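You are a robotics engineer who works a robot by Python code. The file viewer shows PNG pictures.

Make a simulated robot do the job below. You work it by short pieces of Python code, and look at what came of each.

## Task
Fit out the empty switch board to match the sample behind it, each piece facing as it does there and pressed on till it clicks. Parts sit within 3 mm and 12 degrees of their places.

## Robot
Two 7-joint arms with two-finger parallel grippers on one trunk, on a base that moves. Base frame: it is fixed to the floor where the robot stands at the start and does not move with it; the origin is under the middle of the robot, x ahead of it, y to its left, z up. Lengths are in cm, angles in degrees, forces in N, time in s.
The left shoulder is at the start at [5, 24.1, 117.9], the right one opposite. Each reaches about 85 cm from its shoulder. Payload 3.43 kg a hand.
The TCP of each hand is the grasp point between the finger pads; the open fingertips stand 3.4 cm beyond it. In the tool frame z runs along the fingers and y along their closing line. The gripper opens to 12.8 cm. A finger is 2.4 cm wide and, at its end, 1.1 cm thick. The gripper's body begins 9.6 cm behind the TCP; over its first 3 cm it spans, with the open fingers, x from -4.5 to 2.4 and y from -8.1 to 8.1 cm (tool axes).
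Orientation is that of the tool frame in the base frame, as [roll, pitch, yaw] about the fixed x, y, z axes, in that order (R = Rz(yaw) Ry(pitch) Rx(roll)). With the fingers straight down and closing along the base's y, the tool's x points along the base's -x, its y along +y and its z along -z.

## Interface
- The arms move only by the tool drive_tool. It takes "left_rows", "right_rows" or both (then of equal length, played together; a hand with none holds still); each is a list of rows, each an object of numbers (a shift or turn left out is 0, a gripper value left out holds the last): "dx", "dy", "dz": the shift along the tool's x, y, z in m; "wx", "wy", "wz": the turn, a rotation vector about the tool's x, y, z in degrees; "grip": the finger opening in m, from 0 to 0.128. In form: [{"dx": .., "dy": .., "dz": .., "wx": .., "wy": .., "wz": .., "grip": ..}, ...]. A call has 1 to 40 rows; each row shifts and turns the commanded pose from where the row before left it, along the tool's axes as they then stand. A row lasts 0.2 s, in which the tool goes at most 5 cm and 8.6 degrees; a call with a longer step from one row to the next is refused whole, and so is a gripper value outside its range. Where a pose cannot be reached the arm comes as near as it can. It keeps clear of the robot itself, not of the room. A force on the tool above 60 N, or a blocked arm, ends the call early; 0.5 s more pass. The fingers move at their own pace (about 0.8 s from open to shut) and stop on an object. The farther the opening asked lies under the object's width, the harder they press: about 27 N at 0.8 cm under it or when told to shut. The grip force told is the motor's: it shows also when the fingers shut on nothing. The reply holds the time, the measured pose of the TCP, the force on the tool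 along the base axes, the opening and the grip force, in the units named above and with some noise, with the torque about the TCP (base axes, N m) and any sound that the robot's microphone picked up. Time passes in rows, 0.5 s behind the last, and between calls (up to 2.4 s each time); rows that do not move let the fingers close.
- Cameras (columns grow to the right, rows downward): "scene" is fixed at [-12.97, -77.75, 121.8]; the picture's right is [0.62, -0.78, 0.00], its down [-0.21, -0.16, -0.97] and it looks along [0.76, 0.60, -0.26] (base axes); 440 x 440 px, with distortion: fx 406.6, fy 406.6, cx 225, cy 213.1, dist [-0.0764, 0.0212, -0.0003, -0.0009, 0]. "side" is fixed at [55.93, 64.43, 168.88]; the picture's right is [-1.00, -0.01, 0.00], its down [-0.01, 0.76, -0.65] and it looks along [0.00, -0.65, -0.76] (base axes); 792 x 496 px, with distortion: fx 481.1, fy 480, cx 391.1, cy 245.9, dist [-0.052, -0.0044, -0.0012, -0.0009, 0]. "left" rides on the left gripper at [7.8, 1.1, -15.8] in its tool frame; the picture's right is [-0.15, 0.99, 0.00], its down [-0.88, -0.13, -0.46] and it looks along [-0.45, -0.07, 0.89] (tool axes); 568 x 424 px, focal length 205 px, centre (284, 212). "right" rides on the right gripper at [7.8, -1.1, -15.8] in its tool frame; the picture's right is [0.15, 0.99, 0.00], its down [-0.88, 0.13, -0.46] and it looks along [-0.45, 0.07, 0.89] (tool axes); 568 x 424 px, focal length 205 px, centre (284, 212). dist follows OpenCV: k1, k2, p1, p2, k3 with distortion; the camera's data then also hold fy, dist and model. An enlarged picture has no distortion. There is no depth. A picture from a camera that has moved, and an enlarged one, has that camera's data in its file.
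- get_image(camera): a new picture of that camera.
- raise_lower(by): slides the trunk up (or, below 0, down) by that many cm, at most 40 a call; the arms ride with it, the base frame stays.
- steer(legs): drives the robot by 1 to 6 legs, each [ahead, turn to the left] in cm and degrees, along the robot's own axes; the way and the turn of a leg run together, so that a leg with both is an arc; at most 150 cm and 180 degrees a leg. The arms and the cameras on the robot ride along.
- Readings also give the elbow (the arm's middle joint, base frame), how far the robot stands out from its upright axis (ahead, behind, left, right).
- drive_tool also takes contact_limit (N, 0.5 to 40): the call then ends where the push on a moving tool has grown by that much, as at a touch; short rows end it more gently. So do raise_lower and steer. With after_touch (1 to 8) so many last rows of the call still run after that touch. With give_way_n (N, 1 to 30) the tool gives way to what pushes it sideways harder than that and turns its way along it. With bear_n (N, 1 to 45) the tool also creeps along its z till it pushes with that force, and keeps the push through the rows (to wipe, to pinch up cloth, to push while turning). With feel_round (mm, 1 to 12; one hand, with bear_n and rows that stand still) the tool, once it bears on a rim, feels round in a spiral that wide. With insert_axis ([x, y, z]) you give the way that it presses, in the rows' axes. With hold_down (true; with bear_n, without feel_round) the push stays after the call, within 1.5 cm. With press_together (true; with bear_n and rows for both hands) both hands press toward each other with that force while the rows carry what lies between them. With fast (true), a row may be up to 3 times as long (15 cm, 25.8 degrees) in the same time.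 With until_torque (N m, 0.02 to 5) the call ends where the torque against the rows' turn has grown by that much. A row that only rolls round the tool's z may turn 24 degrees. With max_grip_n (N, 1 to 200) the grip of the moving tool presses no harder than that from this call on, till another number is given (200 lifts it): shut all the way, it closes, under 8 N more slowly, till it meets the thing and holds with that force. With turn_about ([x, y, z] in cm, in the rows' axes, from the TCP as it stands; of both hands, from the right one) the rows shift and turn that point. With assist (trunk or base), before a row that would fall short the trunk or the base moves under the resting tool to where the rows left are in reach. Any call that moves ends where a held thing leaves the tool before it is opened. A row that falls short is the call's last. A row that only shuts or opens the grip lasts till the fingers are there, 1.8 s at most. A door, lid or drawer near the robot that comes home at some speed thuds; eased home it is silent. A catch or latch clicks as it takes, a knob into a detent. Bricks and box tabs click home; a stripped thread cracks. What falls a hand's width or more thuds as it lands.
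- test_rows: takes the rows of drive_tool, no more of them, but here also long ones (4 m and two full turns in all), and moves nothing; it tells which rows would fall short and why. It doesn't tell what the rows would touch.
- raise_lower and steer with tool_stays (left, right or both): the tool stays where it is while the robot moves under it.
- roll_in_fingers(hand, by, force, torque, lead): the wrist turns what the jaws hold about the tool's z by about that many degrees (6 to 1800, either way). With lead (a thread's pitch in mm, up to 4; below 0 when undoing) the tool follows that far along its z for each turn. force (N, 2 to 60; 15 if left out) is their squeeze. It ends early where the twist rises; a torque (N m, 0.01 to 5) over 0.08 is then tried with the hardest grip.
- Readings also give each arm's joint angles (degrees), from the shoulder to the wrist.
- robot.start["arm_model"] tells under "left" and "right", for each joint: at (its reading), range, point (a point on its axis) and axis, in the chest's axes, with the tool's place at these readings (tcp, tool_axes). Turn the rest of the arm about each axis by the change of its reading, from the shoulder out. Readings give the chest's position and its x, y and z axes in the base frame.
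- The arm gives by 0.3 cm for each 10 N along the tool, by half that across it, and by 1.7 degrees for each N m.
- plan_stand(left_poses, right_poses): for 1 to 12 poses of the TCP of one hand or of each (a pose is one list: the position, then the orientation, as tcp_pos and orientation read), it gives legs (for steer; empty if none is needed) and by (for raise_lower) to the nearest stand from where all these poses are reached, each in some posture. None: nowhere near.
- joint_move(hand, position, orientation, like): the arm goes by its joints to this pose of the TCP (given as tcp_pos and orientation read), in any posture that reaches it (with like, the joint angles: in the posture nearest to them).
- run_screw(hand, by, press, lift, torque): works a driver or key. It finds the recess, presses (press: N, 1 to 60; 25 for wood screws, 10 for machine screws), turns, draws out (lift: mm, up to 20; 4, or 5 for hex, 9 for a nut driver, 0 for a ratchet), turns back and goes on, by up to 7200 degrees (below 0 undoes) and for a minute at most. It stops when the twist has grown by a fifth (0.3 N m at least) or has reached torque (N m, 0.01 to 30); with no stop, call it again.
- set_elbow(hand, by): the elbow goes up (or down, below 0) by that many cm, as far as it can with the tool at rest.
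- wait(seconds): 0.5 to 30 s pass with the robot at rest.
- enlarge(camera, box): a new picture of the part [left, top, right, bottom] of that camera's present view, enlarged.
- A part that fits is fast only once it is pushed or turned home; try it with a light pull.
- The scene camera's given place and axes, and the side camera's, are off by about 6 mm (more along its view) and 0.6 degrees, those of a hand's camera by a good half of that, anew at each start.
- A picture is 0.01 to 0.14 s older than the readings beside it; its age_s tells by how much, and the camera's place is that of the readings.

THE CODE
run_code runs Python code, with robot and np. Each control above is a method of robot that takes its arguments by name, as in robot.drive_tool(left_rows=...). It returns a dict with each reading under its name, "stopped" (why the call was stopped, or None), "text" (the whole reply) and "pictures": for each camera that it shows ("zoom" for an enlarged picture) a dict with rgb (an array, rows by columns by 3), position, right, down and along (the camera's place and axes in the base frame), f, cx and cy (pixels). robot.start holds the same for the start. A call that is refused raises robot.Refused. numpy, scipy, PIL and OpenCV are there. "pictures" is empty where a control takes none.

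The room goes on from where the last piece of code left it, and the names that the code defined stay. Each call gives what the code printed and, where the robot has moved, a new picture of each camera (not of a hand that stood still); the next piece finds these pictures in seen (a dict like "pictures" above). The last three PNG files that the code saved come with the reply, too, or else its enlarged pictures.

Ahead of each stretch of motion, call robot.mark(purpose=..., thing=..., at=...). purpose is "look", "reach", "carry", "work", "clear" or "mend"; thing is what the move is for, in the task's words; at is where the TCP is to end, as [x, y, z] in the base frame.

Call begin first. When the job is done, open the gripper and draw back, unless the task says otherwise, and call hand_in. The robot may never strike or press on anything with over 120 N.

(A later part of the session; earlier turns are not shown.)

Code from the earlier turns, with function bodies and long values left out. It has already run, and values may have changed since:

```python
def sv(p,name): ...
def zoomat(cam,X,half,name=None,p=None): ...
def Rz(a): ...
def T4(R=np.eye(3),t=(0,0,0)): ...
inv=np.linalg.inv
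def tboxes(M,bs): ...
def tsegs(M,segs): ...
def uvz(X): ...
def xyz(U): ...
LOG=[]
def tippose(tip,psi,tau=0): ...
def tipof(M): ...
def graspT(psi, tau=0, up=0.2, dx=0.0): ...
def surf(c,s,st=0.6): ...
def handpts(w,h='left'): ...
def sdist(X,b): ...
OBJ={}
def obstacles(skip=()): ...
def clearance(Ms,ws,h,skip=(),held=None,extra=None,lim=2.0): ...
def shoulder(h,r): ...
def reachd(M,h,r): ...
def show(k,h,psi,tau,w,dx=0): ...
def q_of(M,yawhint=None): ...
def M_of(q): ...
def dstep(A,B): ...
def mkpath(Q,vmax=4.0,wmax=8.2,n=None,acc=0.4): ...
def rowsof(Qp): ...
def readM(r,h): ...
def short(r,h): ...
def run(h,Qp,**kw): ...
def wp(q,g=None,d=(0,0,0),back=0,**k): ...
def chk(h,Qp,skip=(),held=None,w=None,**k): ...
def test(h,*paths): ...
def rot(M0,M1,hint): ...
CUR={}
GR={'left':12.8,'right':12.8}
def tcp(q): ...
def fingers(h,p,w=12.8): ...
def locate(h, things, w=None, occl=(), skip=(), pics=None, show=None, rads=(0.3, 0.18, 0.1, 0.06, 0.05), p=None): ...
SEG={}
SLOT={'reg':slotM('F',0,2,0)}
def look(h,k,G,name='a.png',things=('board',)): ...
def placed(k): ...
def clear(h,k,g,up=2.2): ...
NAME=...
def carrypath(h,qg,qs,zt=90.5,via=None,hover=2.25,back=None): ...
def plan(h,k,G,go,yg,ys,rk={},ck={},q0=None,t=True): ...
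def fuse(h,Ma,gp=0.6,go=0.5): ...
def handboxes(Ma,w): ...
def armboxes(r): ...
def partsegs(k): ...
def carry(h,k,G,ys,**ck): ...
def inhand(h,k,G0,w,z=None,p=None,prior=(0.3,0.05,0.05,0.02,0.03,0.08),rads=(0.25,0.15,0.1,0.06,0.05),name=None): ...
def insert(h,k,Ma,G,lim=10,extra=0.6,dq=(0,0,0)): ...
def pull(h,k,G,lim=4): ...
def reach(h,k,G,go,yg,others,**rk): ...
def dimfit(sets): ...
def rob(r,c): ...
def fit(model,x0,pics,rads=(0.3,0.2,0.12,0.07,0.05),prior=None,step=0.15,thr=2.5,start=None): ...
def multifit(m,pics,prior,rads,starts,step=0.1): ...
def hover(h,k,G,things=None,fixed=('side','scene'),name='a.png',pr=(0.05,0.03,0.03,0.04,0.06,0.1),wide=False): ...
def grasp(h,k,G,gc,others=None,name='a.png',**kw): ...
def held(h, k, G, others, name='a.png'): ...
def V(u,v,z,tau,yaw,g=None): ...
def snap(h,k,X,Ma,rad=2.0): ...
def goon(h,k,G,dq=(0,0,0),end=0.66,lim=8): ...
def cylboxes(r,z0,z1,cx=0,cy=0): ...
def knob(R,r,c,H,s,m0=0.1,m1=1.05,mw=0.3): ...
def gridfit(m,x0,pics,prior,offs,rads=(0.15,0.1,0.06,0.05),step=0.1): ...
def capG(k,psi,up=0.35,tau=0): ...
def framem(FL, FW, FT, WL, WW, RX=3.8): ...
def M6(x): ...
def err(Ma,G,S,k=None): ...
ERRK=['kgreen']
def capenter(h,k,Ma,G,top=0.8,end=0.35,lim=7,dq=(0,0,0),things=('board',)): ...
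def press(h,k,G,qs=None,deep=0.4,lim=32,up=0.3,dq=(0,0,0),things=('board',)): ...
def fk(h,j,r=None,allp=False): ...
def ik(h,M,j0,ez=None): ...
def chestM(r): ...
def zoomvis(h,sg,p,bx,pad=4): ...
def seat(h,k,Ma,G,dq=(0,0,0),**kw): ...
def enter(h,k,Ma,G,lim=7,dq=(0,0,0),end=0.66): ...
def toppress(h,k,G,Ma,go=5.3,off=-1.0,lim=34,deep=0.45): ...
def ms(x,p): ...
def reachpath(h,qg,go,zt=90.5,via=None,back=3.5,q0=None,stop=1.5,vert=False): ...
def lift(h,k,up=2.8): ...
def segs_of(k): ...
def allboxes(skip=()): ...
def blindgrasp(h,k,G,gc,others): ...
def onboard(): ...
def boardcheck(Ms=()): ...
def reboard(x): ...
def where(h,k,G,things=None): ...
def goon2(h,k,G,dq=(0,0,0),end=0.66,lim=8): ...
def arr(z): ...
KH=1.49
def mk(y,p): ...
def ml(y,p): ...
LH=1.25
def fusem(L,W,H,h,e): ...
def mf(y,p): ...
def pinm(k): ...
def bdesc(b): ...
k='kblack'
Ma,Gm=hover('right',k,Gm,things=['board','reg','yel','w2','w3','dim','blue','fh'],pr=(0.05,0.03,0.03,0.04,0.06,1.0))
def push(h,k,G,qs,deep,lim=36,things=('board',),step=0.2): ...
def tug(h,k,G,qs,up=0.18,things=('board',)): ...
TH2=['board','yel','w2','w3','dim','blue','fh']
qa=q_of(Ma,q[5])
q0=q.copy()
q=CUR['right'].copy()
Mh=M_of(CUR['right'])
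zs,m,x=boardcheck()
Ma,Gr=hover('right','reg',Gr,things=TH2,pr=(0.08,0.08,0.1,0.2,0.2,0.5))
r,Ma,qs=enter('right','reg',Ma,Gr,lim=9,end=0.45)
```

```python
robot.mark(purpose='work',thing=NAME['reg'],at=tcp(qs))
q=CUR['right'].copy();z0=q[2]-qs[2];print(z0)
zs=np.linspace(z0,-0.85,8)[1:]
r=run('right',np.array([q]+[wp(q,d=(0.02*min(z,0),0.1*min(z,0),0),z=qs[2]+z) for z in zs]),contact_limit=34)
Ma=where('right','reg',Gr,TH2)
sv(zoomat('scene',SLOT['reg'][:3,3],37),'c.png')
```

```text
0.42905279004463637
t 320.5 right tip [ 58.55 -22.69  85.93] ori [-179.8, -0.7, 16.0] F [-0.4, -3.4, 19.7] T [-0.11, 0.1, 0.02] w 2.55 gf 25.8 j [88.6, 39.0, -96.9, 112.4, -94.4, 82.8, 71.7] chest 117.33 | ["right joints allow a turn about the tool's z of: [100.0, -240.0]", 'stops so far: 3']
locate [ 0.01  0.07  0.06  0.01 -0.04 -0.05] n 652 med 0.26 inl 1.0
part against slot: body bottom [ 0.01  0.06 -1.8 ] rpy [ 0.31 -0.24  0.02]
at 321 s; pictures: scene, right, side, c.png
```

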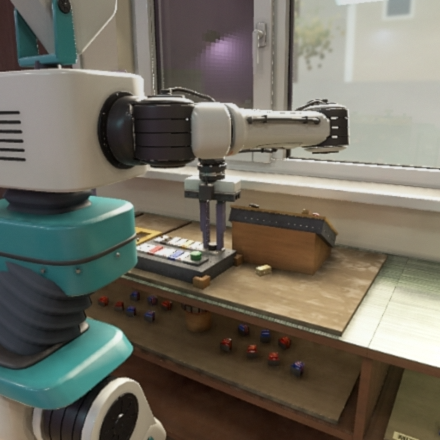

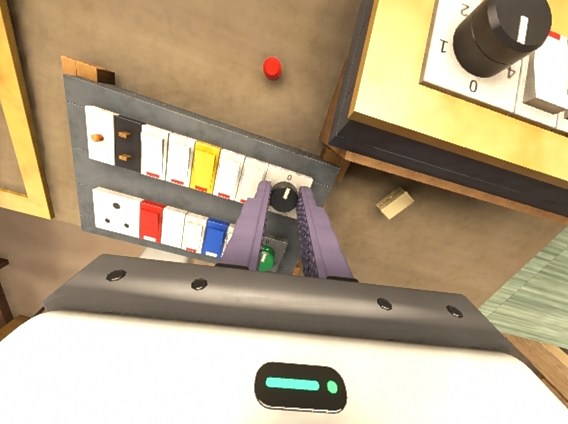

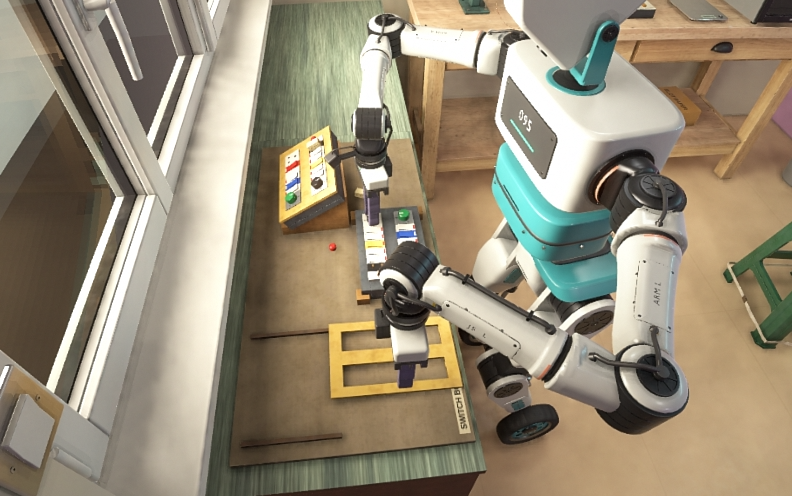

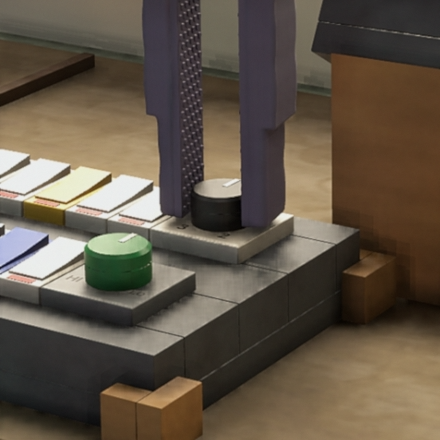

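```python
for j in list(range(4,10))+list(range(25,30))+list(range(102,108)):
    q_=LOG[j]
    for h in('left','right'):
        p_=np.array(q_[h+'_tcp_pos']);u=uvz(p_)
        if abs(u[0]-54.5)<8 and abs(u[1]+14.8)<13 and p_[2]<92:
            print(j,q_['text'].split('\n')[0][:30],h,u.round(2),'F',q_[h+'_contact_force'],'mean',q_.get(h+'_mean force'),'w',q_[h+'_grip_width'],[l for l in q_['text'].split('\n') if 'heard' in l],str(q_['stopped'])[:60])
print(LOG[7]['text'])
print(LOG[-1]['text'])
```

```text
5 t: 26.1 left [ 59.08 -22.85  90.95] F [-0.4, -0.2, -1.2] mean None w 4.33 [] None
6 t: 27.8 left [ 59.12 -22.8   90.12] F [-3.0, -0.9, -0.7] mean None w 4.33 [] stopped in row 6 (left hand): the force on the tool changed 
7 t: 30.5 left [ 59.05 -22.71  88.55] F [-0.6, -0.1, 0.5] mean None w 4.33 ['heard: snap'] stopped in row 11 (left hand): the force on the tool changed
8 t: 31.9 left [ 59.05 -22.71  88.55] F [-0.2, 0.3, -1.3] mean None w 4.33 [] stopped in row 4 (left hand): the force on the tool changed 
9 t: 33.3 left [ 59.65 -22.79  90.84] F [0.2, 1.2, 0.2] mean None w 5.62 [] None
25 t: 71.0 left [ 51.13 -22.52  91.01] F [-0.3, -0.3, -0.3] mean None w 4.31 [] None
26 t: 72.0 left [ 51.03 -22.77  90.42] F [-0.2, -0.1, -1.1] mean None w 4.31 [] None
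27 t: 73.9 left [ 50.83 -22.63  88.67] F [-0.4, 0.6, -0.2] mean None w 4.31 [] None
28 t: 76.3 left [ 50.84 -22.75  88.28] F [1.7, 1.6, -1.2] mean [2.1, 1.49, -1.96] w 4.31 ['heard: snap'] None
29 t: 77.7 left [ 50.86 -22.73  90.57] F [0.1, -0.1, 0.7] mean None w 5.53 [] None
102 t: 263.4 right [50.57 -6.88 91.26] F [0.7, 0.3, 0.6] mean None w 4.38 [] None
103 t: 265.3 right [50.85 -6.95 89.07] F [-3.2, -0.2, 0.3] mean None w 4.38 [] None
104 t: 267.9 right [50.92 -6.88 88.65] F [-3.0, 0.5, -1.0] mean [-3.45, -0.32, -0.83] w 4.38 [] None
105 t: 270.5 right [50.89 -6.9  88.6 ] F [-2.6, 1.9, -6.6] mean [-2.76, 1.53, -5.83] w 4.38 ['heard: snap'] None
106 t: 271.1 right [50.92 -6.93 88.46] F [-2.7, 1.9, -4.1] mean None w 4.38 [] None
107 t: 273.0 right [50.84 -6.9  90.7 ] F [-0.2, -1.4, 0.2] mean None w 5.4 [] None
t: 30.5
left_tcp_pos: [61.17, -16.15, 88.55]
left_orientation: [-179.7, 16.4, 5.9]
left_contact_force: [-0.6, -0.1, 0.5]
left_wrist_torque: [-0.01, -0.08, 0.03]
left_grip_width: 4.33
left_grip_force: 23.0
left_joint angles: [86.6, -8.3, -97.9, 56.8, 105.8, -89.4, -116.0]
left_elbow: [50.86, 8.81, 115.55]
right_tcp_pos: [49.45, -42.87, 115.03]
right_orientation: [-180.0, 0.0, -173.9]
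right_contact_force: [-0.1, 0.8, -0.5]
right_wrist_torque: [0.01, -0.01, -0.01]
right_grip_width: 12.79
right_grip_force: 0.1
right_joint angles: [0.7, 112.1, 33.7, 122.4, -51.9, 103.9, -136.1]
right_elbow: [29.73, -63.72, 130.51]
left joints allow a turn about the tool's z of: [50.0, -300.0]
trunk travel left (down, up): [-34.6, 5.5]
robot x, y, heading: [17.64, -12.42, 6.0]
stands out: [57.5, 28.0, 29.8, 59.6]
chest position: [17.62, -12.52, 117.54]
chest axes: [[0.9943, 0.1067, 0.0001], [-0.1067, 0.9943, 0.0], [-0.0001, 0.0, 1.0]]
heard: snap
stops so far: 3
stopped in row 11 (left hand): the force on the tool changed by as much as was asked; the commanded pose now lies on the row's line, as far along as the tool got
t: 320.5
left_tcp_pos: [53.89, 27.24, 97.57]
left_orientation: [179.9, 0.5, -174.3]
left_contact_force: [0.4, -0.5, -0.6]
left_wrist_torque: [0.0, 0.0, -0.02]
left_grip_width: 4.51
left_grip_force: 0.1
left_joint angles: [87.6, 59.1, -80.2, 105.1, 90.5, -97.6, 37.7]
left_elbow: [27.55, 41.32, 116.97]
right_tcp_pos: [60.63, -16.2, 89.33]
right_orientation: [-179.8, -0.7, 16.0]
right_contact_force: [-0.4, -3.4, 19.7]
right_wrist_torque: [-0.11, 0.1, 0.02]
right_grip_width: 2.55
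right_grip_force: 25.8
right_joint angles: [88.6, 39.0, -96.9, 112.4, -94.4, 82.8, 71.7]
right_elbow: [57.24, -46.23, 116.33]
right joints allow a turn about the tool's z of: [100.0, -240.0]
trunk travel left (down, up): [-34.5, 5.6]
robot x, y, heading: [17.53, -12.36, 13.7]
stands out: [50.6, 28.0, 56.3, 48.2]
chest position: [17.48, -12.5, 117.33]
chest axes: [[0.9704, 0.2417, 0.0013], [-0.2417, 0.9704, -0.0001], [-0.0013, -0.0002, 1.0]]
stops so far: 3
at 321 s; pictures: none, as the robot has not moved
```

```python
placed('reg');placed('kblack')
h='right';q=CUR[h].copy();qa=q_of(Ma,q[5]);S=SLOT['reg'];top=S[:3,3];print(qa.round(2),top.round(2))
def Q(z,yaw,g): return np.r_[top[:2],top[2]+z,180,0,yaw,g]
n=wp(q,GR[h],z=qa[2]-0.03);n[:2]=qs[:2];o=n.copy();o[6]=3.2
B=mkpath([o,Q(0.95,20,3.2),Q(1.0,56,3.2),Q(0.95,92,3.2),Q(0.55,96.1,3.2)],vmax=1.0,acc=0.8)
P=np.vstack([wp(q,GR[h]),n,o,B[1:]])
c=chk(h,B[2:],skip=('mat',))
test(h,P)
robot.mark(purpose='work',thing=NAME['reg'],at=tcp(Q(0.13,96.1,3.2)))
r=run(h,P)
Ma,_=locate(h,TH2+['ind','red'],w=3.2);fuse(h,Ma,0.9,0.6);print('tip against the head top',uvz(tipof(Ma)-top).round(2))
sv(zoomat('scene',top,37),'c.png')
```

```text
[ 60.58 -16.18  85.96 180.21  -0.63  15.95] [ 60.53 -16.23  85.52]
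10 rows; clearance {'board': (1.33, 10.0), 'w2': (0.64, 0.0), 'w3': (1.82, 0.5), 'reg': (0.55, 10.0), 'kblack': (0.26, 7.5)} reach 37.6
TEST: every row is in reach
t 324.0 right tip [ 58.44 -22.7   86.11] ori [179.8, 0.0, 96.2] F [0.4, -0.7, -0.6] T [0.02, 0.0, -0.02] w 3.15 gf 0.1 j [89.9, 38.7, -97.6, 112.3, -93.2, 82.9, -8.3] chest 117.18 | ["right joints allow a turn about the tool's z of: [180.0, -160.0]", 'stops so far: 3']
locate [ 0.06 -0.03  0.06  0.04 -0.01 -0.09] n 738 med 0.63 inl 1.0
actual-believed uvz [0.01 0.03 0.03] rpy [-0.22 -0.03 -0.04]
tip against the head top [0.01 0.03 0.58]
at 324 s; pictures: scene, right, side, c.png
```

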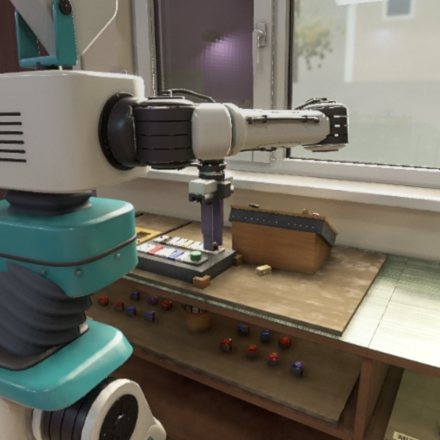

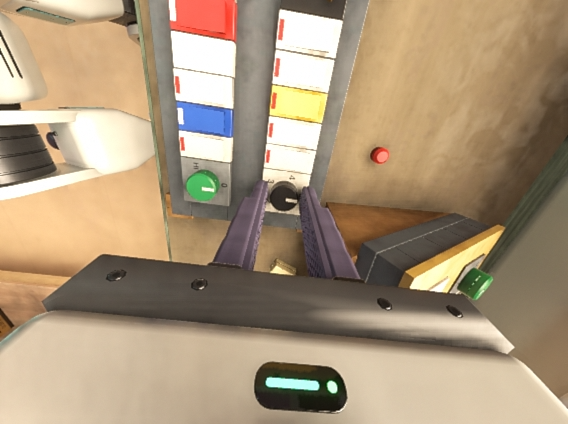

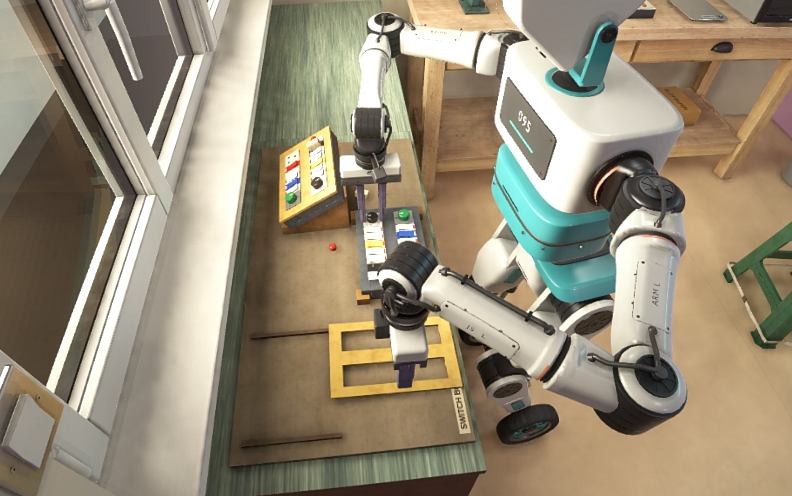

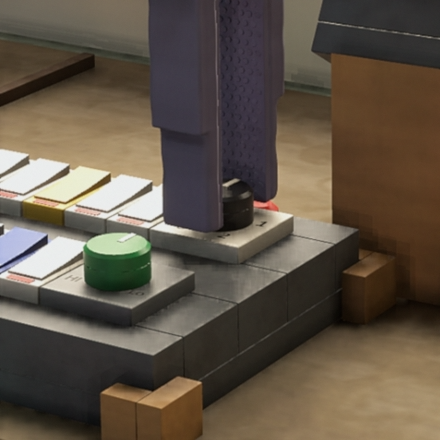

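```python
q=CUR[h].copy();z0=q[2]-top[2]
zs=np.linspace(z0,-0.7,7)[1:]
r=run(h,np.array([wp(q,3.2)]+[wp(Q(z,96.1,3.2),d=(0.06*min(z,0),0.08*min(z,0),0)) for z in zs]),contact_limit=34)
Ma,_=locate(h,TH2+['ind','red'],w=3.2);print('tip against the head top',uvz(tipof(Ma)-top).round(2))
sv(zoomat('scene',top,37),'c.png')
```

```text
Traceback (most recent call last):
  File "code148", line 3, in <module>
    r=run(h,np.array([wp(q,3.2)]+[wp(Q(z,96.1,3.2),d=(0.06*min(z,0),0.08*min(z,0),0)) for z in zs]),contact_limit=34)
            ~~~~~~~~^^^^^^^^^^^^^^^^^^^^^^^^^^^^^^^^^^^^^^^^^^^^^^^^^^^^^^^^^^^^^^^^^^^^^^^^^^^^^^^
ValueError: setting an array element with a sequence. The requested array has an inhomogeneous shape after 1 dimensions. The detected shape was (7,) + inhomogeneous part.
at 324 s; pictures: none, as the robot has not moved
```

```python
r=run(h,np.array([wp(q,3.2)]+[wp(Q(z,96.1,3.2),3.2,d=(0.06*min(z,0),0.08*min(z,0),0)) for z in zs]),contact_limit=34)
Ma,_=locate(h,TH2+['ind','red'],w=3.2);print('tip against the head top',uvz(tipof(Ma)-top).round(2))
sv(zoomat('scene',top,37),'c.png')
```

```text
t 325.5 right tip [ 58.42 -22.76  85.52] ori [179.9, -0.1, 96.2] F [-1.0, -0.7, 17.9] T [-0.12, 0.28, -0.04] w 3.19 gf 0.3 j [89.2, 38.7, -97.8, 112.0, -93.8, 82.5, -8.5] chest 117.17 | ["right joints allow a turn about the tool's z of: [180.0, -160.0]", 'heard: snap', 'stops so far: 3']
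locate [ 0.04  0.05  0.04  0.03 -0.01 -0.01] n 724 med 0.53 inl 1.0
tip against the head top [-0.02 -0.02  0.08]
at 326 s; pictures: scene, right, side, c.png
```

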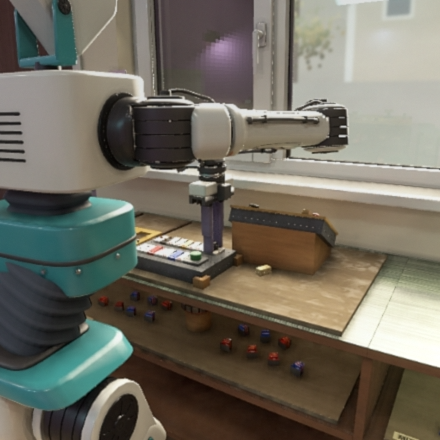

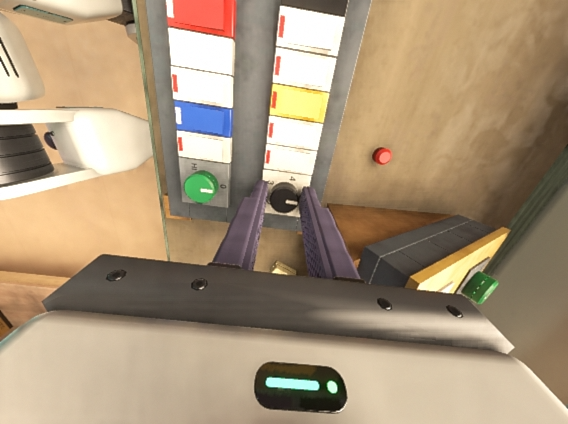

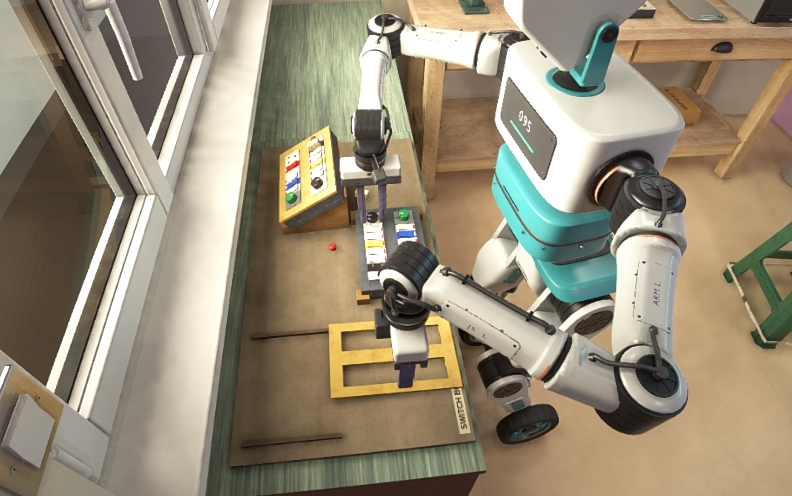

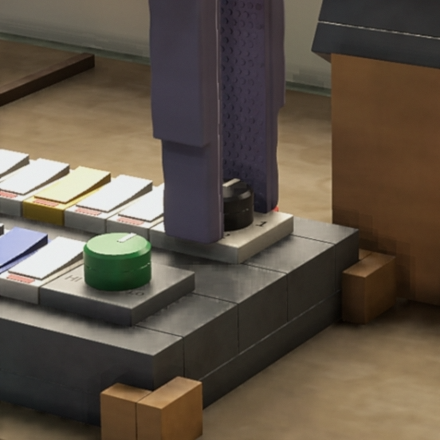

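```python
k='fuse';ERRK[0]=k
G=capG(k,180,up=0.72,tau=10);qg=q_of(OBJ[k][0]@G,160)
q=CUR[h].copy()
l1=np.r_[top[:2],top[2]+0.6,180,0,96.1,3.2];l2=np.r_[top[:2],top[2]+2.2,180,0,96.1,3.2]
l3=np.r_[top[:2]+xyz([-0.3,-2.5,0])[:2],top[2]+3.7,180,2,108,3.2]
l4=wp(qg,3.1,back=6.2);l4[5]-=8
P1=reachpath(h,qg,3.1,via=[l1,l2,l3,l4],stop=1.7)
for p_ in P1: print(uvz(p_[:3]).round(2),p_[3:].round(1))
c=chk(h,P1[2:],skip=('mat',));test(h,P1)
print(clearance([OBJ[k][0]@G],3.1,h,skip=(k,'mat'),lim=5))
```

```text
[ 58.37 -22.78  84.82] [180.    0.   96.1   3.2]
[ 58.41 -22.72  86.  ] [180.    0.   96.1   3.2]
[ 58.36 -23.14  88.46] [180.    0.3  98.1   3.2]
[ 58.16 -24.79  89.18] [180.    1.7 106.    3.2]
[ 58.05 -26.65  89.2 ] [180.    3.1 113.9   3.2]
[ 58.13 -28.8   89.13] [180.    4.9 121.7   3.2]
[ 58.31 -30.98  89.  ] [180.    6.6 129.5   3.2]
[ 58.57 -33.02  88.82] [180.    8.2 137.4   3.1]
[ 58.88 -34.71  88.55] [180.    9.5 145.3   3.1]
[ 59.24 -35.5   88.1 ] [180.   10.  153.    3.1]
[ 59.48 -35.62  86.46] [180.   10.  158.9   3.1]
[ 59.76 -35.75  84.6 ] [180.   10.  159.9   3.1]
[ 59.89 -35.81  83.78] [180.   10.  159.9   3.1]
10 rows; clearance {'kblack': (1.48, 0.0), 'fuse': (1.02, 10.0)} reach 37.3
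TEST: every row is in reach
{'sample': (2.13, 0), 'board': (4.39, 0)}
at 326 s; pictures: scene, side
```

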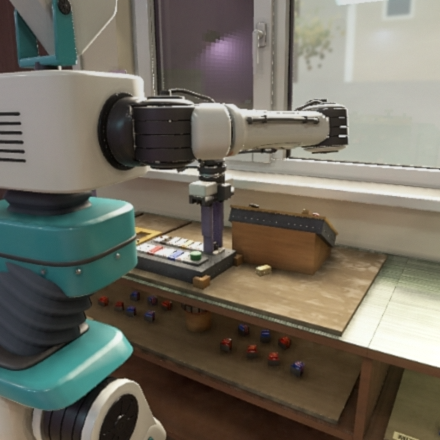

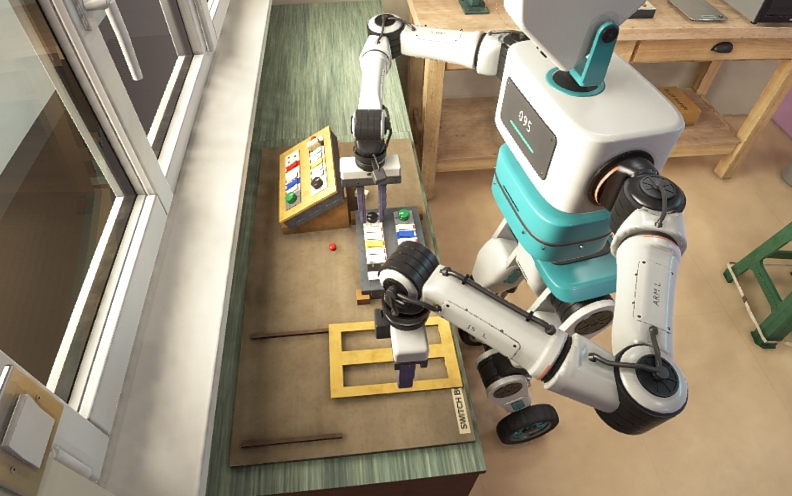

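```python
pre=np.array([wp(CUR[h],3.2)]+[np.r_[top[:2],top[2]+z,180,0,96.1,3.2] for z in(0.1,0.9,1.9)])
P=np.vstack([pre,P1[2:]])
robot.mark(purpose='reach',thing=NAME[k],at=tcp(qg))
r=run(h,P);assert not r['stopped']
Ma,pics=locate(h,[k,'board','sample'],show='a.png');fuse(h,Ma,0.9,0.5)
print('against the grasp pose',(q_of(Ma,160)-wp(qg,back=1.7)[:6]).round(2))
```

```text
t 328.8 right tip [ 59.67 -35.64  83.79] ori [-179.9, 9.8, 160.0] F [-0.3, -0.3, 0.5] T [-0.01, 0.01, -0.01] w 3.19 gf 0.0 j [88.3, 60.2, -103.2, 123.6, -108.8, 79.9, -79.7] chest 117.85 | ["right joints allow a turn about the tool's z of: [250.0, -90.0]", 'stops so far: 3']
locate [-0.01  0.05 -0.03  0.03  0.   -0.04] n 211 med 0.42 inl 1.0
actual-believed uvz [-0.12  0.13 -0.01] rpy [-0.04 -0.19  0.09]
against the grasp pose [-0.14  0.11 -0.01 -0.04 -0.19  0.09]
at 329 s; pictures: scene, right, side, a.png
```

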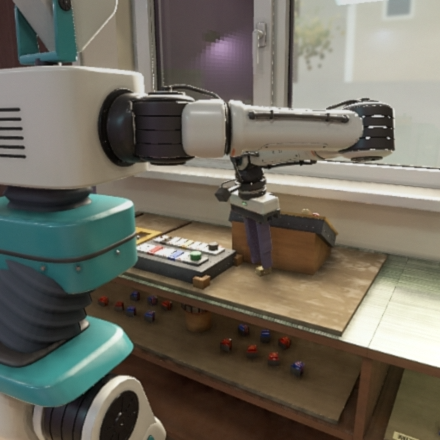

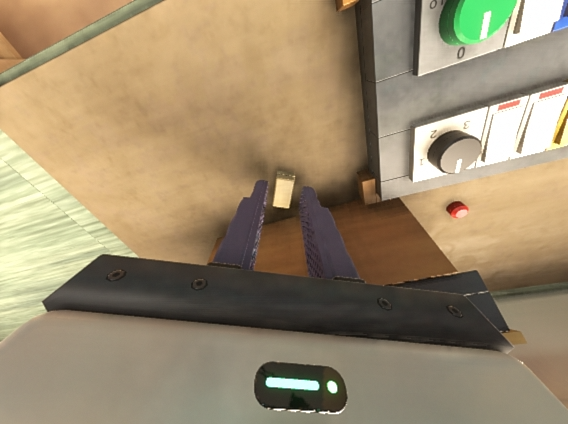

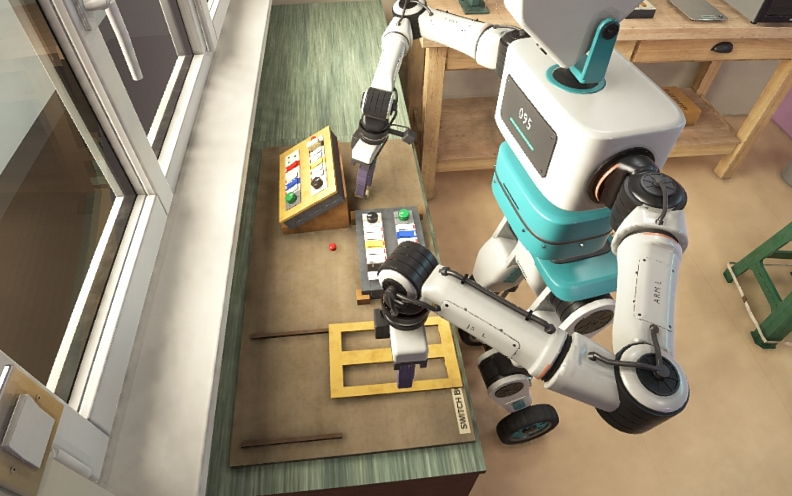

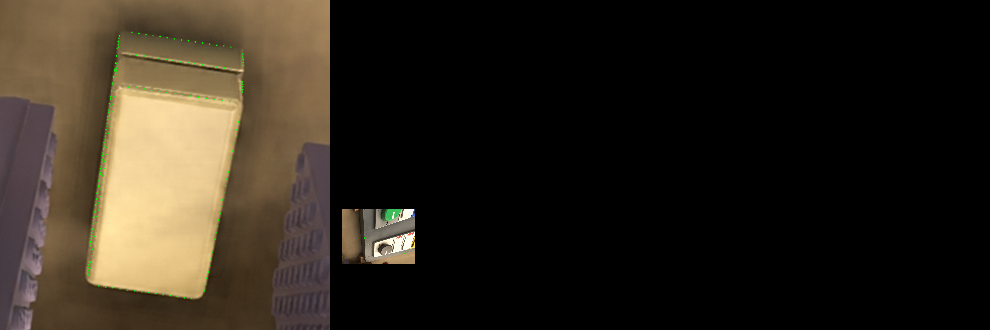

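```python
Gm=grasp(h,k,G,0.8,others=[k,'reg','dim','w2','lens'])
```

```text
t 330.7 right tip [ 60.17 -36.    82.16] ori [-179.9, 9.8, 160.0] F [-0.5, 0.3, 0.6] T [-0.03, -0.03, 0.0] w 1.73 gf 26.6 j [86.3, 59.8, -104.1, 121.7, -110.8, 77.9, -80.3] chest 117.85 | ["right joints allow a turn about the tool's z of: [260.0, -90.0]", 'stops so far: 3']
locate [-0.01  0.16 -0.08  0.01  0.05  0.06] n 360 med 0.48 inl 1.0
actual-believed uvz [ 0.1  -0.   -0.03] rpy [ 0.02 -0.23  0.06]
held [-0.   -0.04  0.    0.    0.   -0.08] {'n': 118, 'tot': 120, 'med': 0.51, 'inl': 0.7, 'good': 83} against plan [ 0.09 -0.04 -0.04] tau 9.77
at 331 s; pictures: scene, right, side, a.png
```

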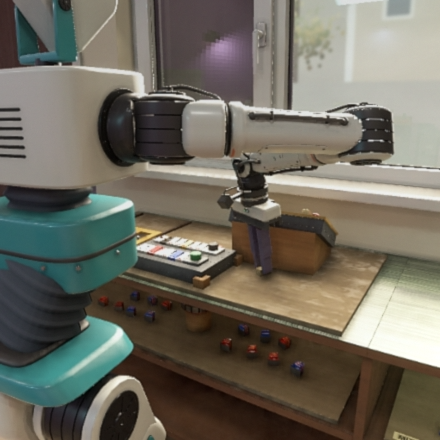

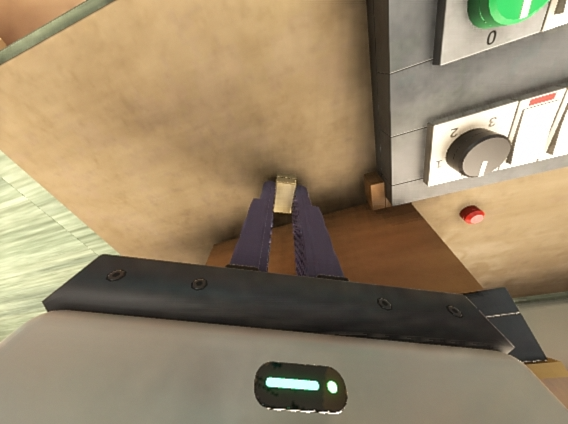

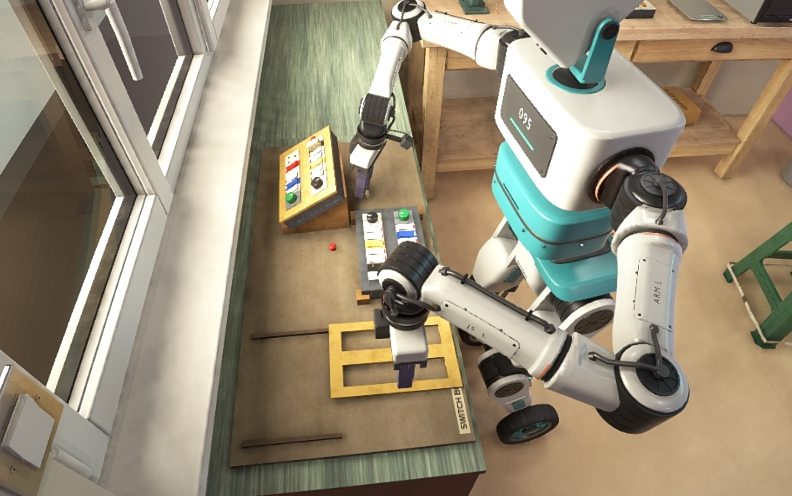

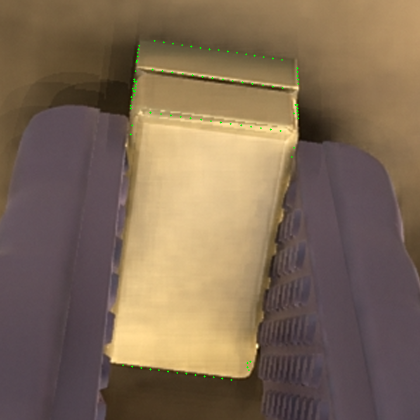

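```python
qs=q_of(SLOT[k]@Gm,186);P2=carrypath(h,CUR[h],qs,zt=90.4,hover=1.35,back=4.5)
c=chk(h,P2,skip=(k,'mat'),held=tboxes(inv(Gm),OBJ[k][1]),w=1.73)
assert c.get('kblack',(9,))[0]>0.9 and c.get('board',(9,))[0]>0.9
r=carry(h,k,Gm,186,zt=90.4,hover=1.35,back=4.5)
zs,m,x=boardcheck();reboard(x)
TH=['board','fh','ind','yel','w4','w5','red','sock','blue']
Ma,Gm=hover(h,k,Gm,things=TH,pr=(0.05,0.03,0.03,0.06,0.2,0.1))
```

```text
12 rows; clearance {'ind': (1.23, 12.0), 'w4': (0.98, 12.0), 'fh': (0.65, 12.0)} reach 42.1
12 rows; clearance {'ind': (1.23, 12.0), 'w4': (0.98, 12.0), 'fh': (0.65, 12.0)} reach 42.1
t 333.5 right tip [58.51 -8.13 87.84] ori [179.9, 9.8, -174.0] F [1.3, -0.7, 0.5] T [0.01, -0.01, -0.04] w 1.73 gf 25.5 j [90.8, 12.1, -96.3, 101.1, -100.2, 84.9, -82.2] chest 117.46 | ["right joints allow a turn about the tool's z of: [260.0, -90.0]", 'stops so far: 3']
board moved by [-0.007  0.036  0.013] 0.03 {'n': 971, 'tot': 1077, 'med': 0.33, 'inl': 0.88, 'good': 859}
locate [-0.14  0.12 -0.08  0.01  0.02 -0.08] n 932 med 0.46 inl 1.0
all cams [ 0.    0.    0.04 -0.01  0.33 -0.07] {'n': 248, 'tot': 248, 'med': 0.52, 'inl': 0.84, 'good': 209}
part against slot: bottom against seat [0.01 0.05 1.43] rpy [0.04 0.14 0.1 ]
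at 334 s; pictures: scene, right, side, a.png
```

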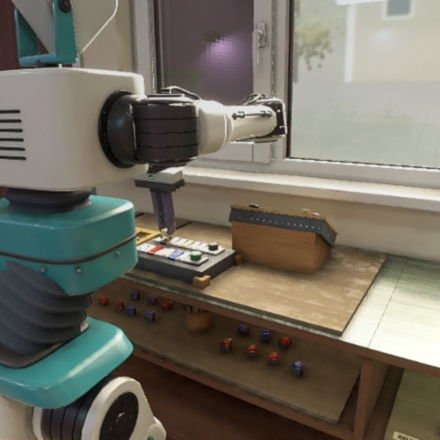

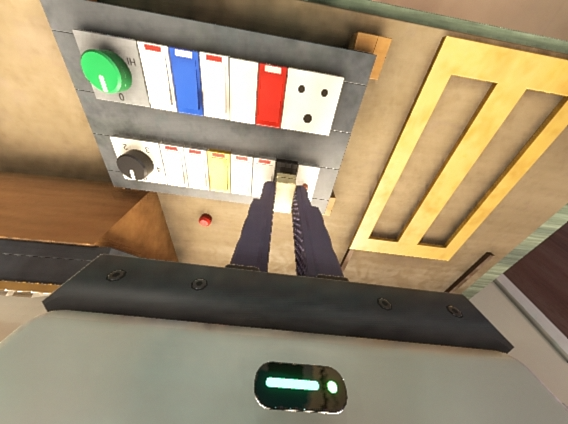

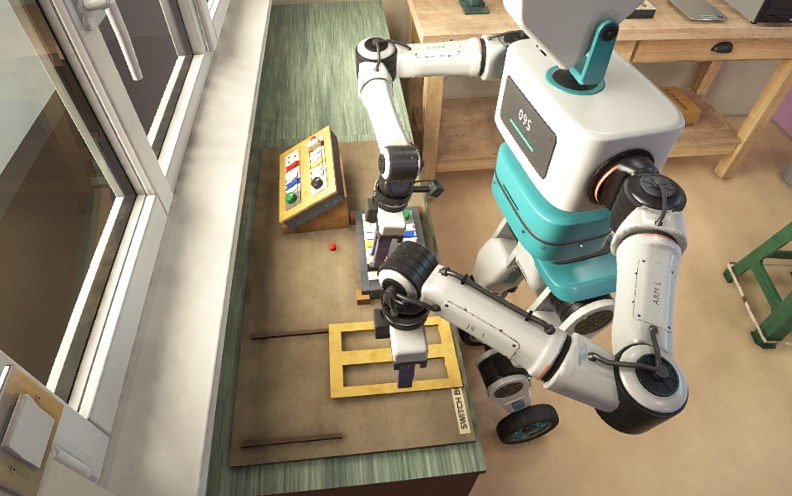

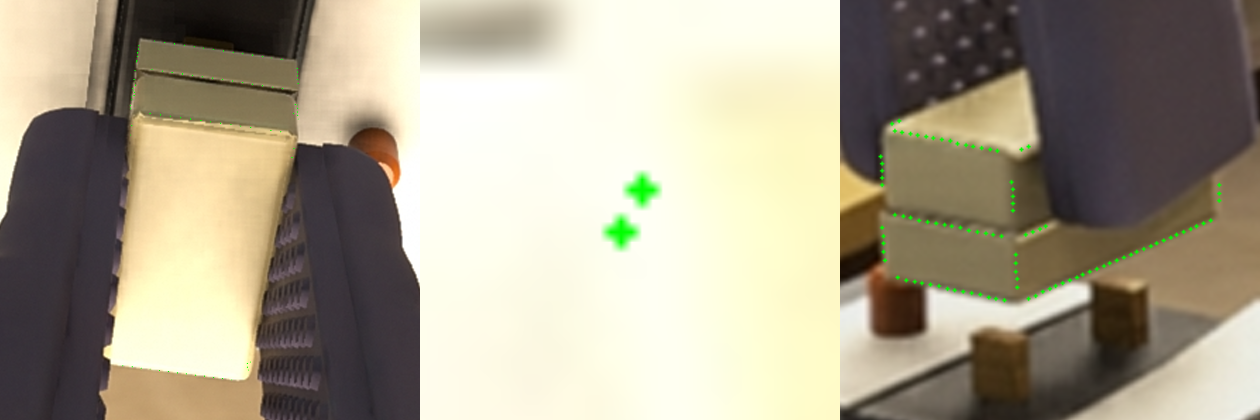

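```python
r,Ma,qs=capenter(h,k,Ma,Gm,top=0.75,end=0.3,things=TH)
sv(zoomat('scene',SLOT[k][:3,3],37),'c.png')
```

```text
t 335.3 right tip [58.49 -8.12 86.66] ori [179.9, 9.9, -173.8] F [-0.3, 0.3, 0.4] T [0.02, 0.04, -0.01] w 1.73 gf 26.0 j [90.5, 11.9, -98.2, 101.0, -101.0, 83.2, -81.8] chest 117.46 | ["right joints allow a turn about the tool's z of: [270.0, -90.0]", 'stops so far: 3']
locate [-0.07 -0.01  0.06 -0.02  0.01 -0.08] n 895 med 0.48 inl 1.0
part against slot: bottom against seat [-0.01 -0.05  0.22] rpy [0.09 0.19 0.11]
at 335 s; pictures: scene, right, side, c.png
```

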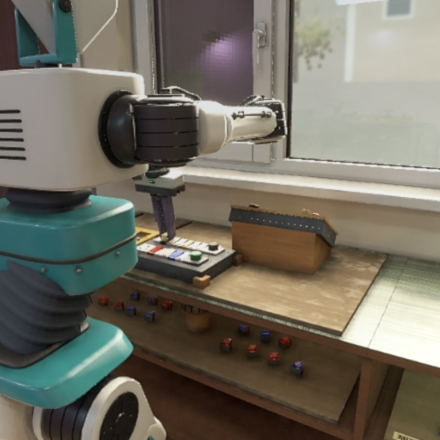

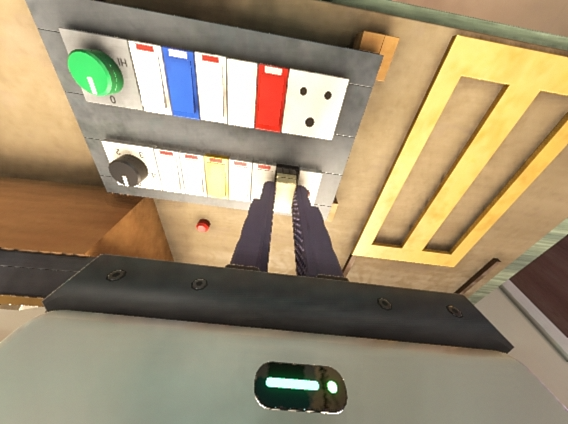

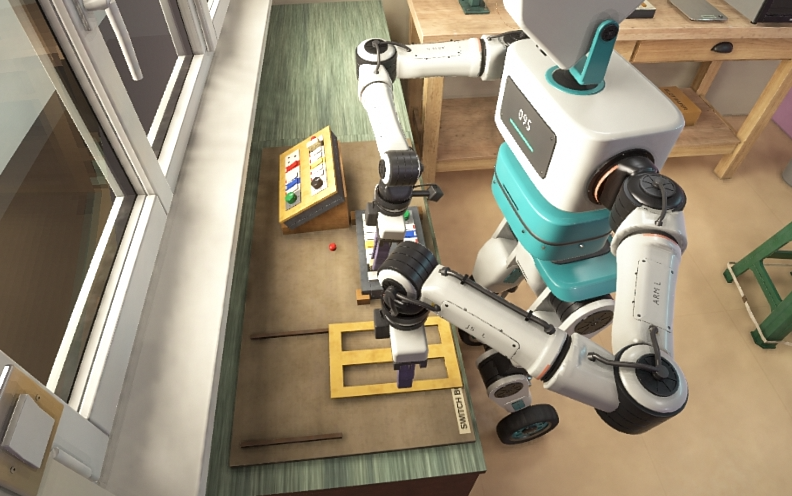

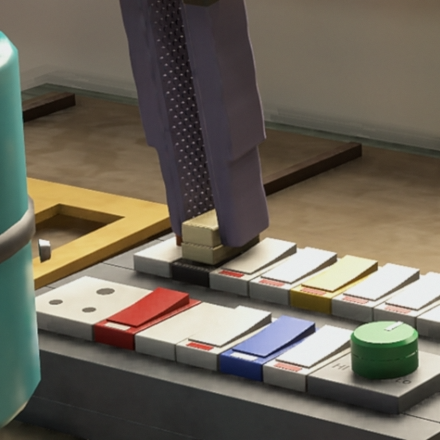

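```python
robot.mark(purpose='work',thing=NAME[k],at=tcp(qs))
r,Ma=push(h,k,Gm,qs,0.75,things=TH)
sv(zoomat('scene',SLOT[k][:3,3],37),'c.png')
```

```text
t 336.7 right tip [58.62 -8.1  86.51] ori [179.8, 10.0, -173.9] F [-1.3, -1.3, 19.5] T [-0.15, 0.17, 0.0] w 1.73 gf 25.8 j [90.2, 12.0, -98.3, 100.8, -101.2, 82.9, -81.9] chest 117.57 | ["right joints allow a turn about the tool's z of: [270.0, -90.0]", 'heard: snap', 'stops so far: 3']
locate [-0.15  0.06  0.03  0.01  0.01 -0.03] n 891 med 0.47 inl 1.0
part against slot: bottom against seat [-0.01 -0.02  0.07] rpy [0.18 0.18 0.06]
at 337 s; pictures: scene, side, c.png
```

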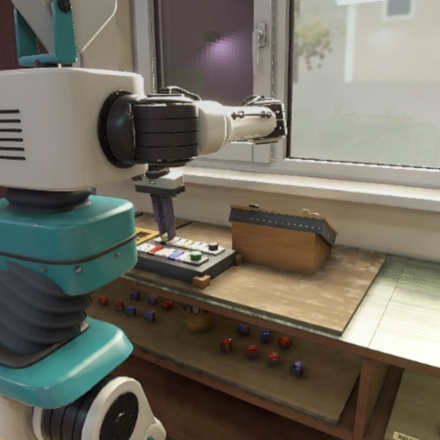

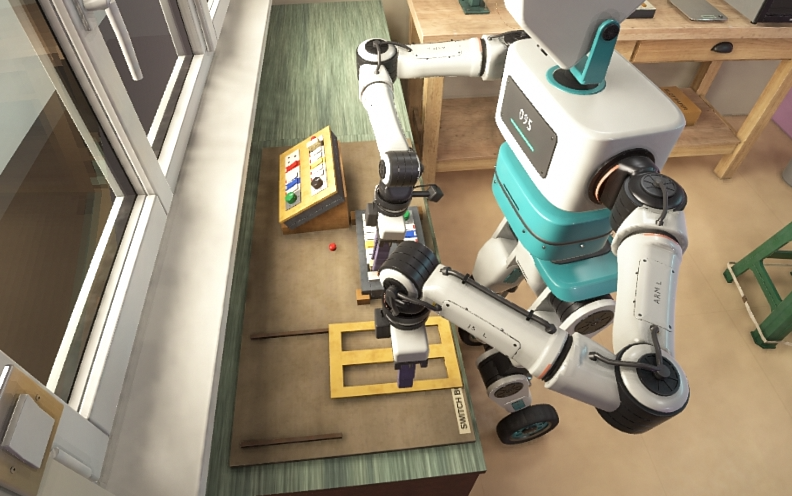

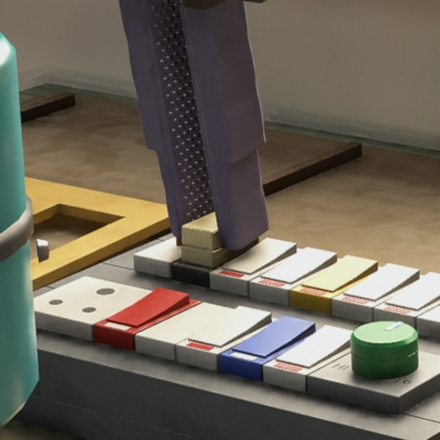

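```python
r,Ma=tug(h,k,Gm,qs,up=0.14,things=TH)
```

```text
t 338.0 right tip [58.62 -8.1  86.52] ori [179.7, 9.7, -173.9] F [-1.6, 2.2, 0.3] T [0.07, 0.06, 0.02] w 1.7 gf 25.7 j [90.3, 12.1, -98.2, 101.0, -101.1, 82.9, -82.0] chest 117.53 | ["right joints allow a turn about the tool's z of: [270.0, -90.0]", 'stops so far: 3']
mean force [-1.68, 2.22, -0.24]
locate [-0.07  0.1  -0.01 -0.01  0.01  0.  ] n 880 med 0.47 inl 1.0
part against slot: bottom against seat [-0.01 -0.02  0.08] rpy [0.29 0.36 0.09]
at 338 s; pictures: scene, side, 1176_zoom.png, 1177_zoom.png, 1178_zoom.png
```

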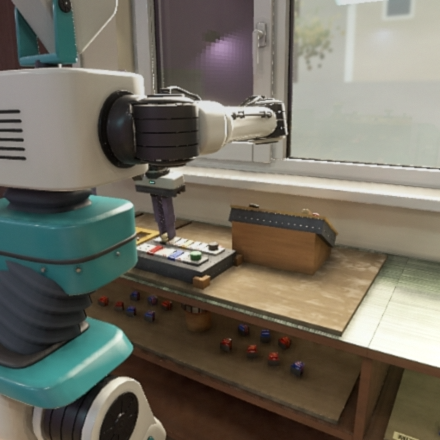

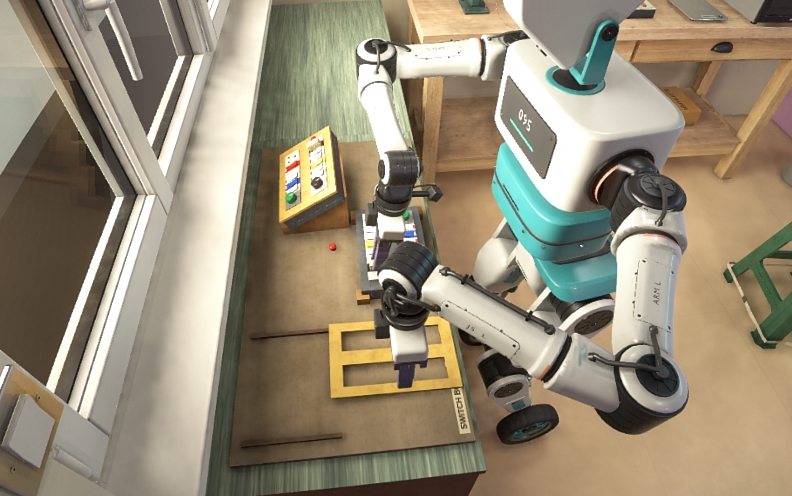

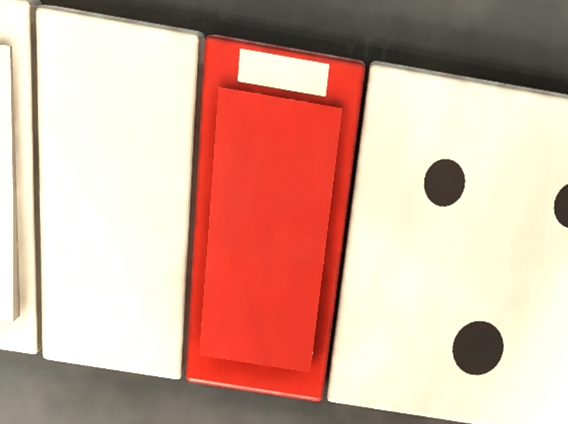

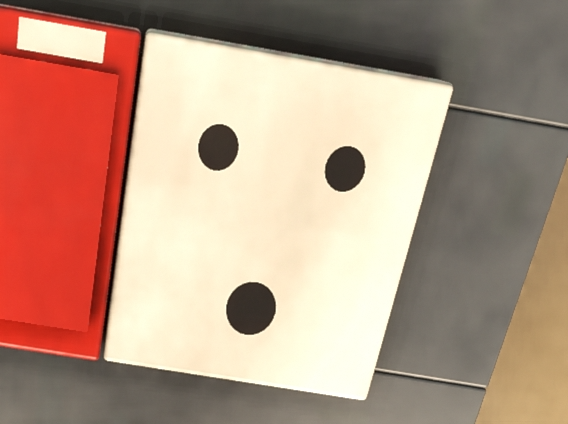

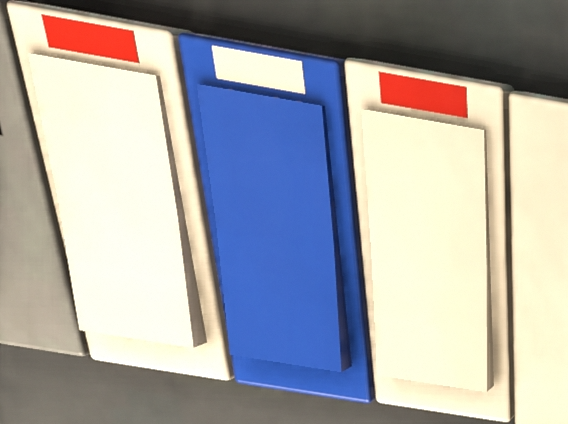

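```python
r=clear(h,k,2.5,up=1.9)
k='lens';ERRK[0]=k
OBJ[k]=(T4(Rz(15),OBJ[k][0][:3,3]),OBJ[k][1])
G=tippose([0,0.25,-LH+0.4],90,6)
print(q_of(OBJ[k][0]@G,100).round(2))
print(clearance([OBJ[k][0]@G],3.0,h,skip=(k,),lim=4),clearance([SLOT[k]@G],2.4,h,skip=(k,)))
P1=plan(h,k,G,3.0,105,96,rk=dict(zt=89.3,stop=1.6,back=4.0),ck=dict(zt=89.5,hover=1.25))
```

```text
t 339.7 right tip [58.09 -8.13 88.44] ori [-179.9, 10.1, -174.3] F [0.1, 0.3, 1.0] T [0.01, 0.03, -0.03] w 2.51 gf 0.0 j [92.1, 11.9, -96.8, 102.0, -99.2, 85.0, -80.8] chest 117.53 | ["right joints allow a turn about the tool's z of: [260.0, -90.0]", 'stops so far: 3']
[ 69.89 -10.48  81.58 180.     6.   105.  ]
{'mat': (0.28, 0), 'sample': (2.1, 0), 'board': (2.52, 0)} {'board': (1.05, 0), 'ind': (0.32, 0), 'fh': (0.57, 0), 'fuse': (0.41, 0)}
yaws 186 105 96
14 rows; clearance {'fuse': (1.16, 0.0), 'lens': (1.24, 14.0)} reach 49.6
9 rows; clearance {'fuse': (0.46, 9.0), 'ind': (0.55, 9.0), 'fh': (1.29, 9.0)} reach 49.8
seated {'board': (1.05, 0), 'ind': (0.32, 0), 'fh': (0.57, 0), 'fuse': (0.41, 0)}
TEST: every row is in reach
at 340 s; pictures: scene, right, side
```

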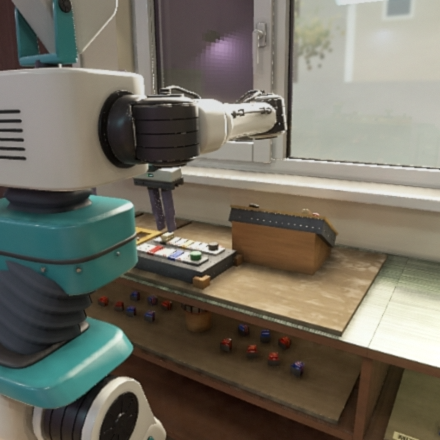

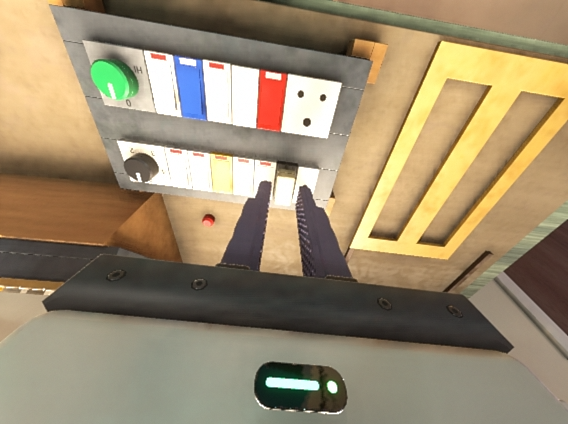

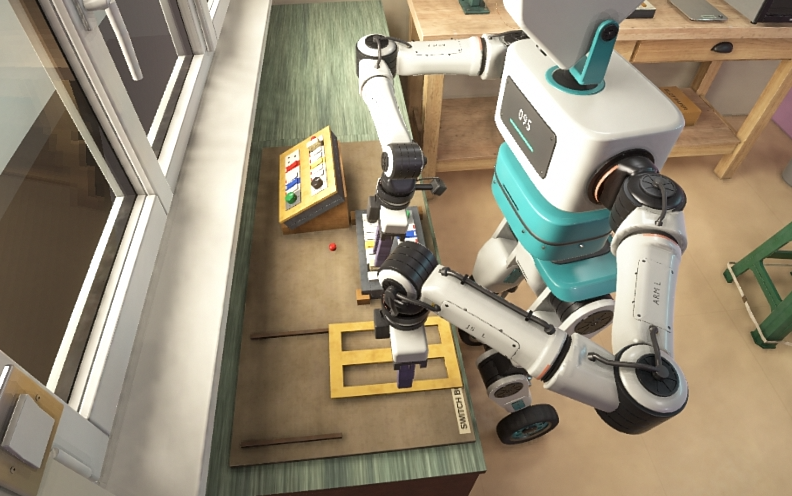

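```python
Ma,pics=reach(h,k,G,3.0,105,['board','yel','w4','fh','fuse'],zt=89.3,stop=1.6,back=4.0)
qg=q_of(OBJ[k][0]@G,105)
print('against the grasp pose',(q_of(Ma,105)-wp(qg,back=1.6)[:6]).round(2))
z=snap(h,k,OBJ[k][0][:3,3],Ma,rad=1.5)
def ml2(y,p):
    M=T4(np.eye(3),[y[0],y[1],y[2]]);return tsegs(M,SEG[k]),tboxes(M,OBJ[k][1])
x,info=fit(ml2,OBJ[k][0][:3,3],[z],rads=(0.15,0.08,0.05),prior=(1,1,0.01),step=0.1);print((x-OBJ[k][0][:3,3]).round(2),info)
```

```text
14 rows; clearance {'fuse': (1.16, 0.0), 'lens': (1.24, 14.0)} reach 49.6
t 342.9 right tip [ 68.34 -18.01  83.12] ori [-179.7, 5.8, 105.1] F [-0.6, 0.3, -0.2] T [-0.01, 0.0, 0.01] w 2.98 gf 0.1 j [85.1, 19.5, -96.7, 79.0, -95.7, 86.2, -30.7] chest 117.53 | ["right joints allow a turn about the tool's z of: [200.0, -140.0]", 'stops so far: 3']
locate [ 0.15  0.19  0.13  0.04 -0.03  0.07] n 571 med 0.44 inl 1.0
actual-believed uvz [ 0.   -0.13 -0.03] rpy [ 0.38 -0.16  0.1 ]
against the grasp pose [ 0.02 -0.13 -0.03  0.38 -0.16  0.1 ]
[-0. -0.  0.] {'n': 82, 'tot': 82, 'med': 0.1, 'inl': 0.96, 'good': 79}
at 343 s; pictures: scene, right, side, a.png
```

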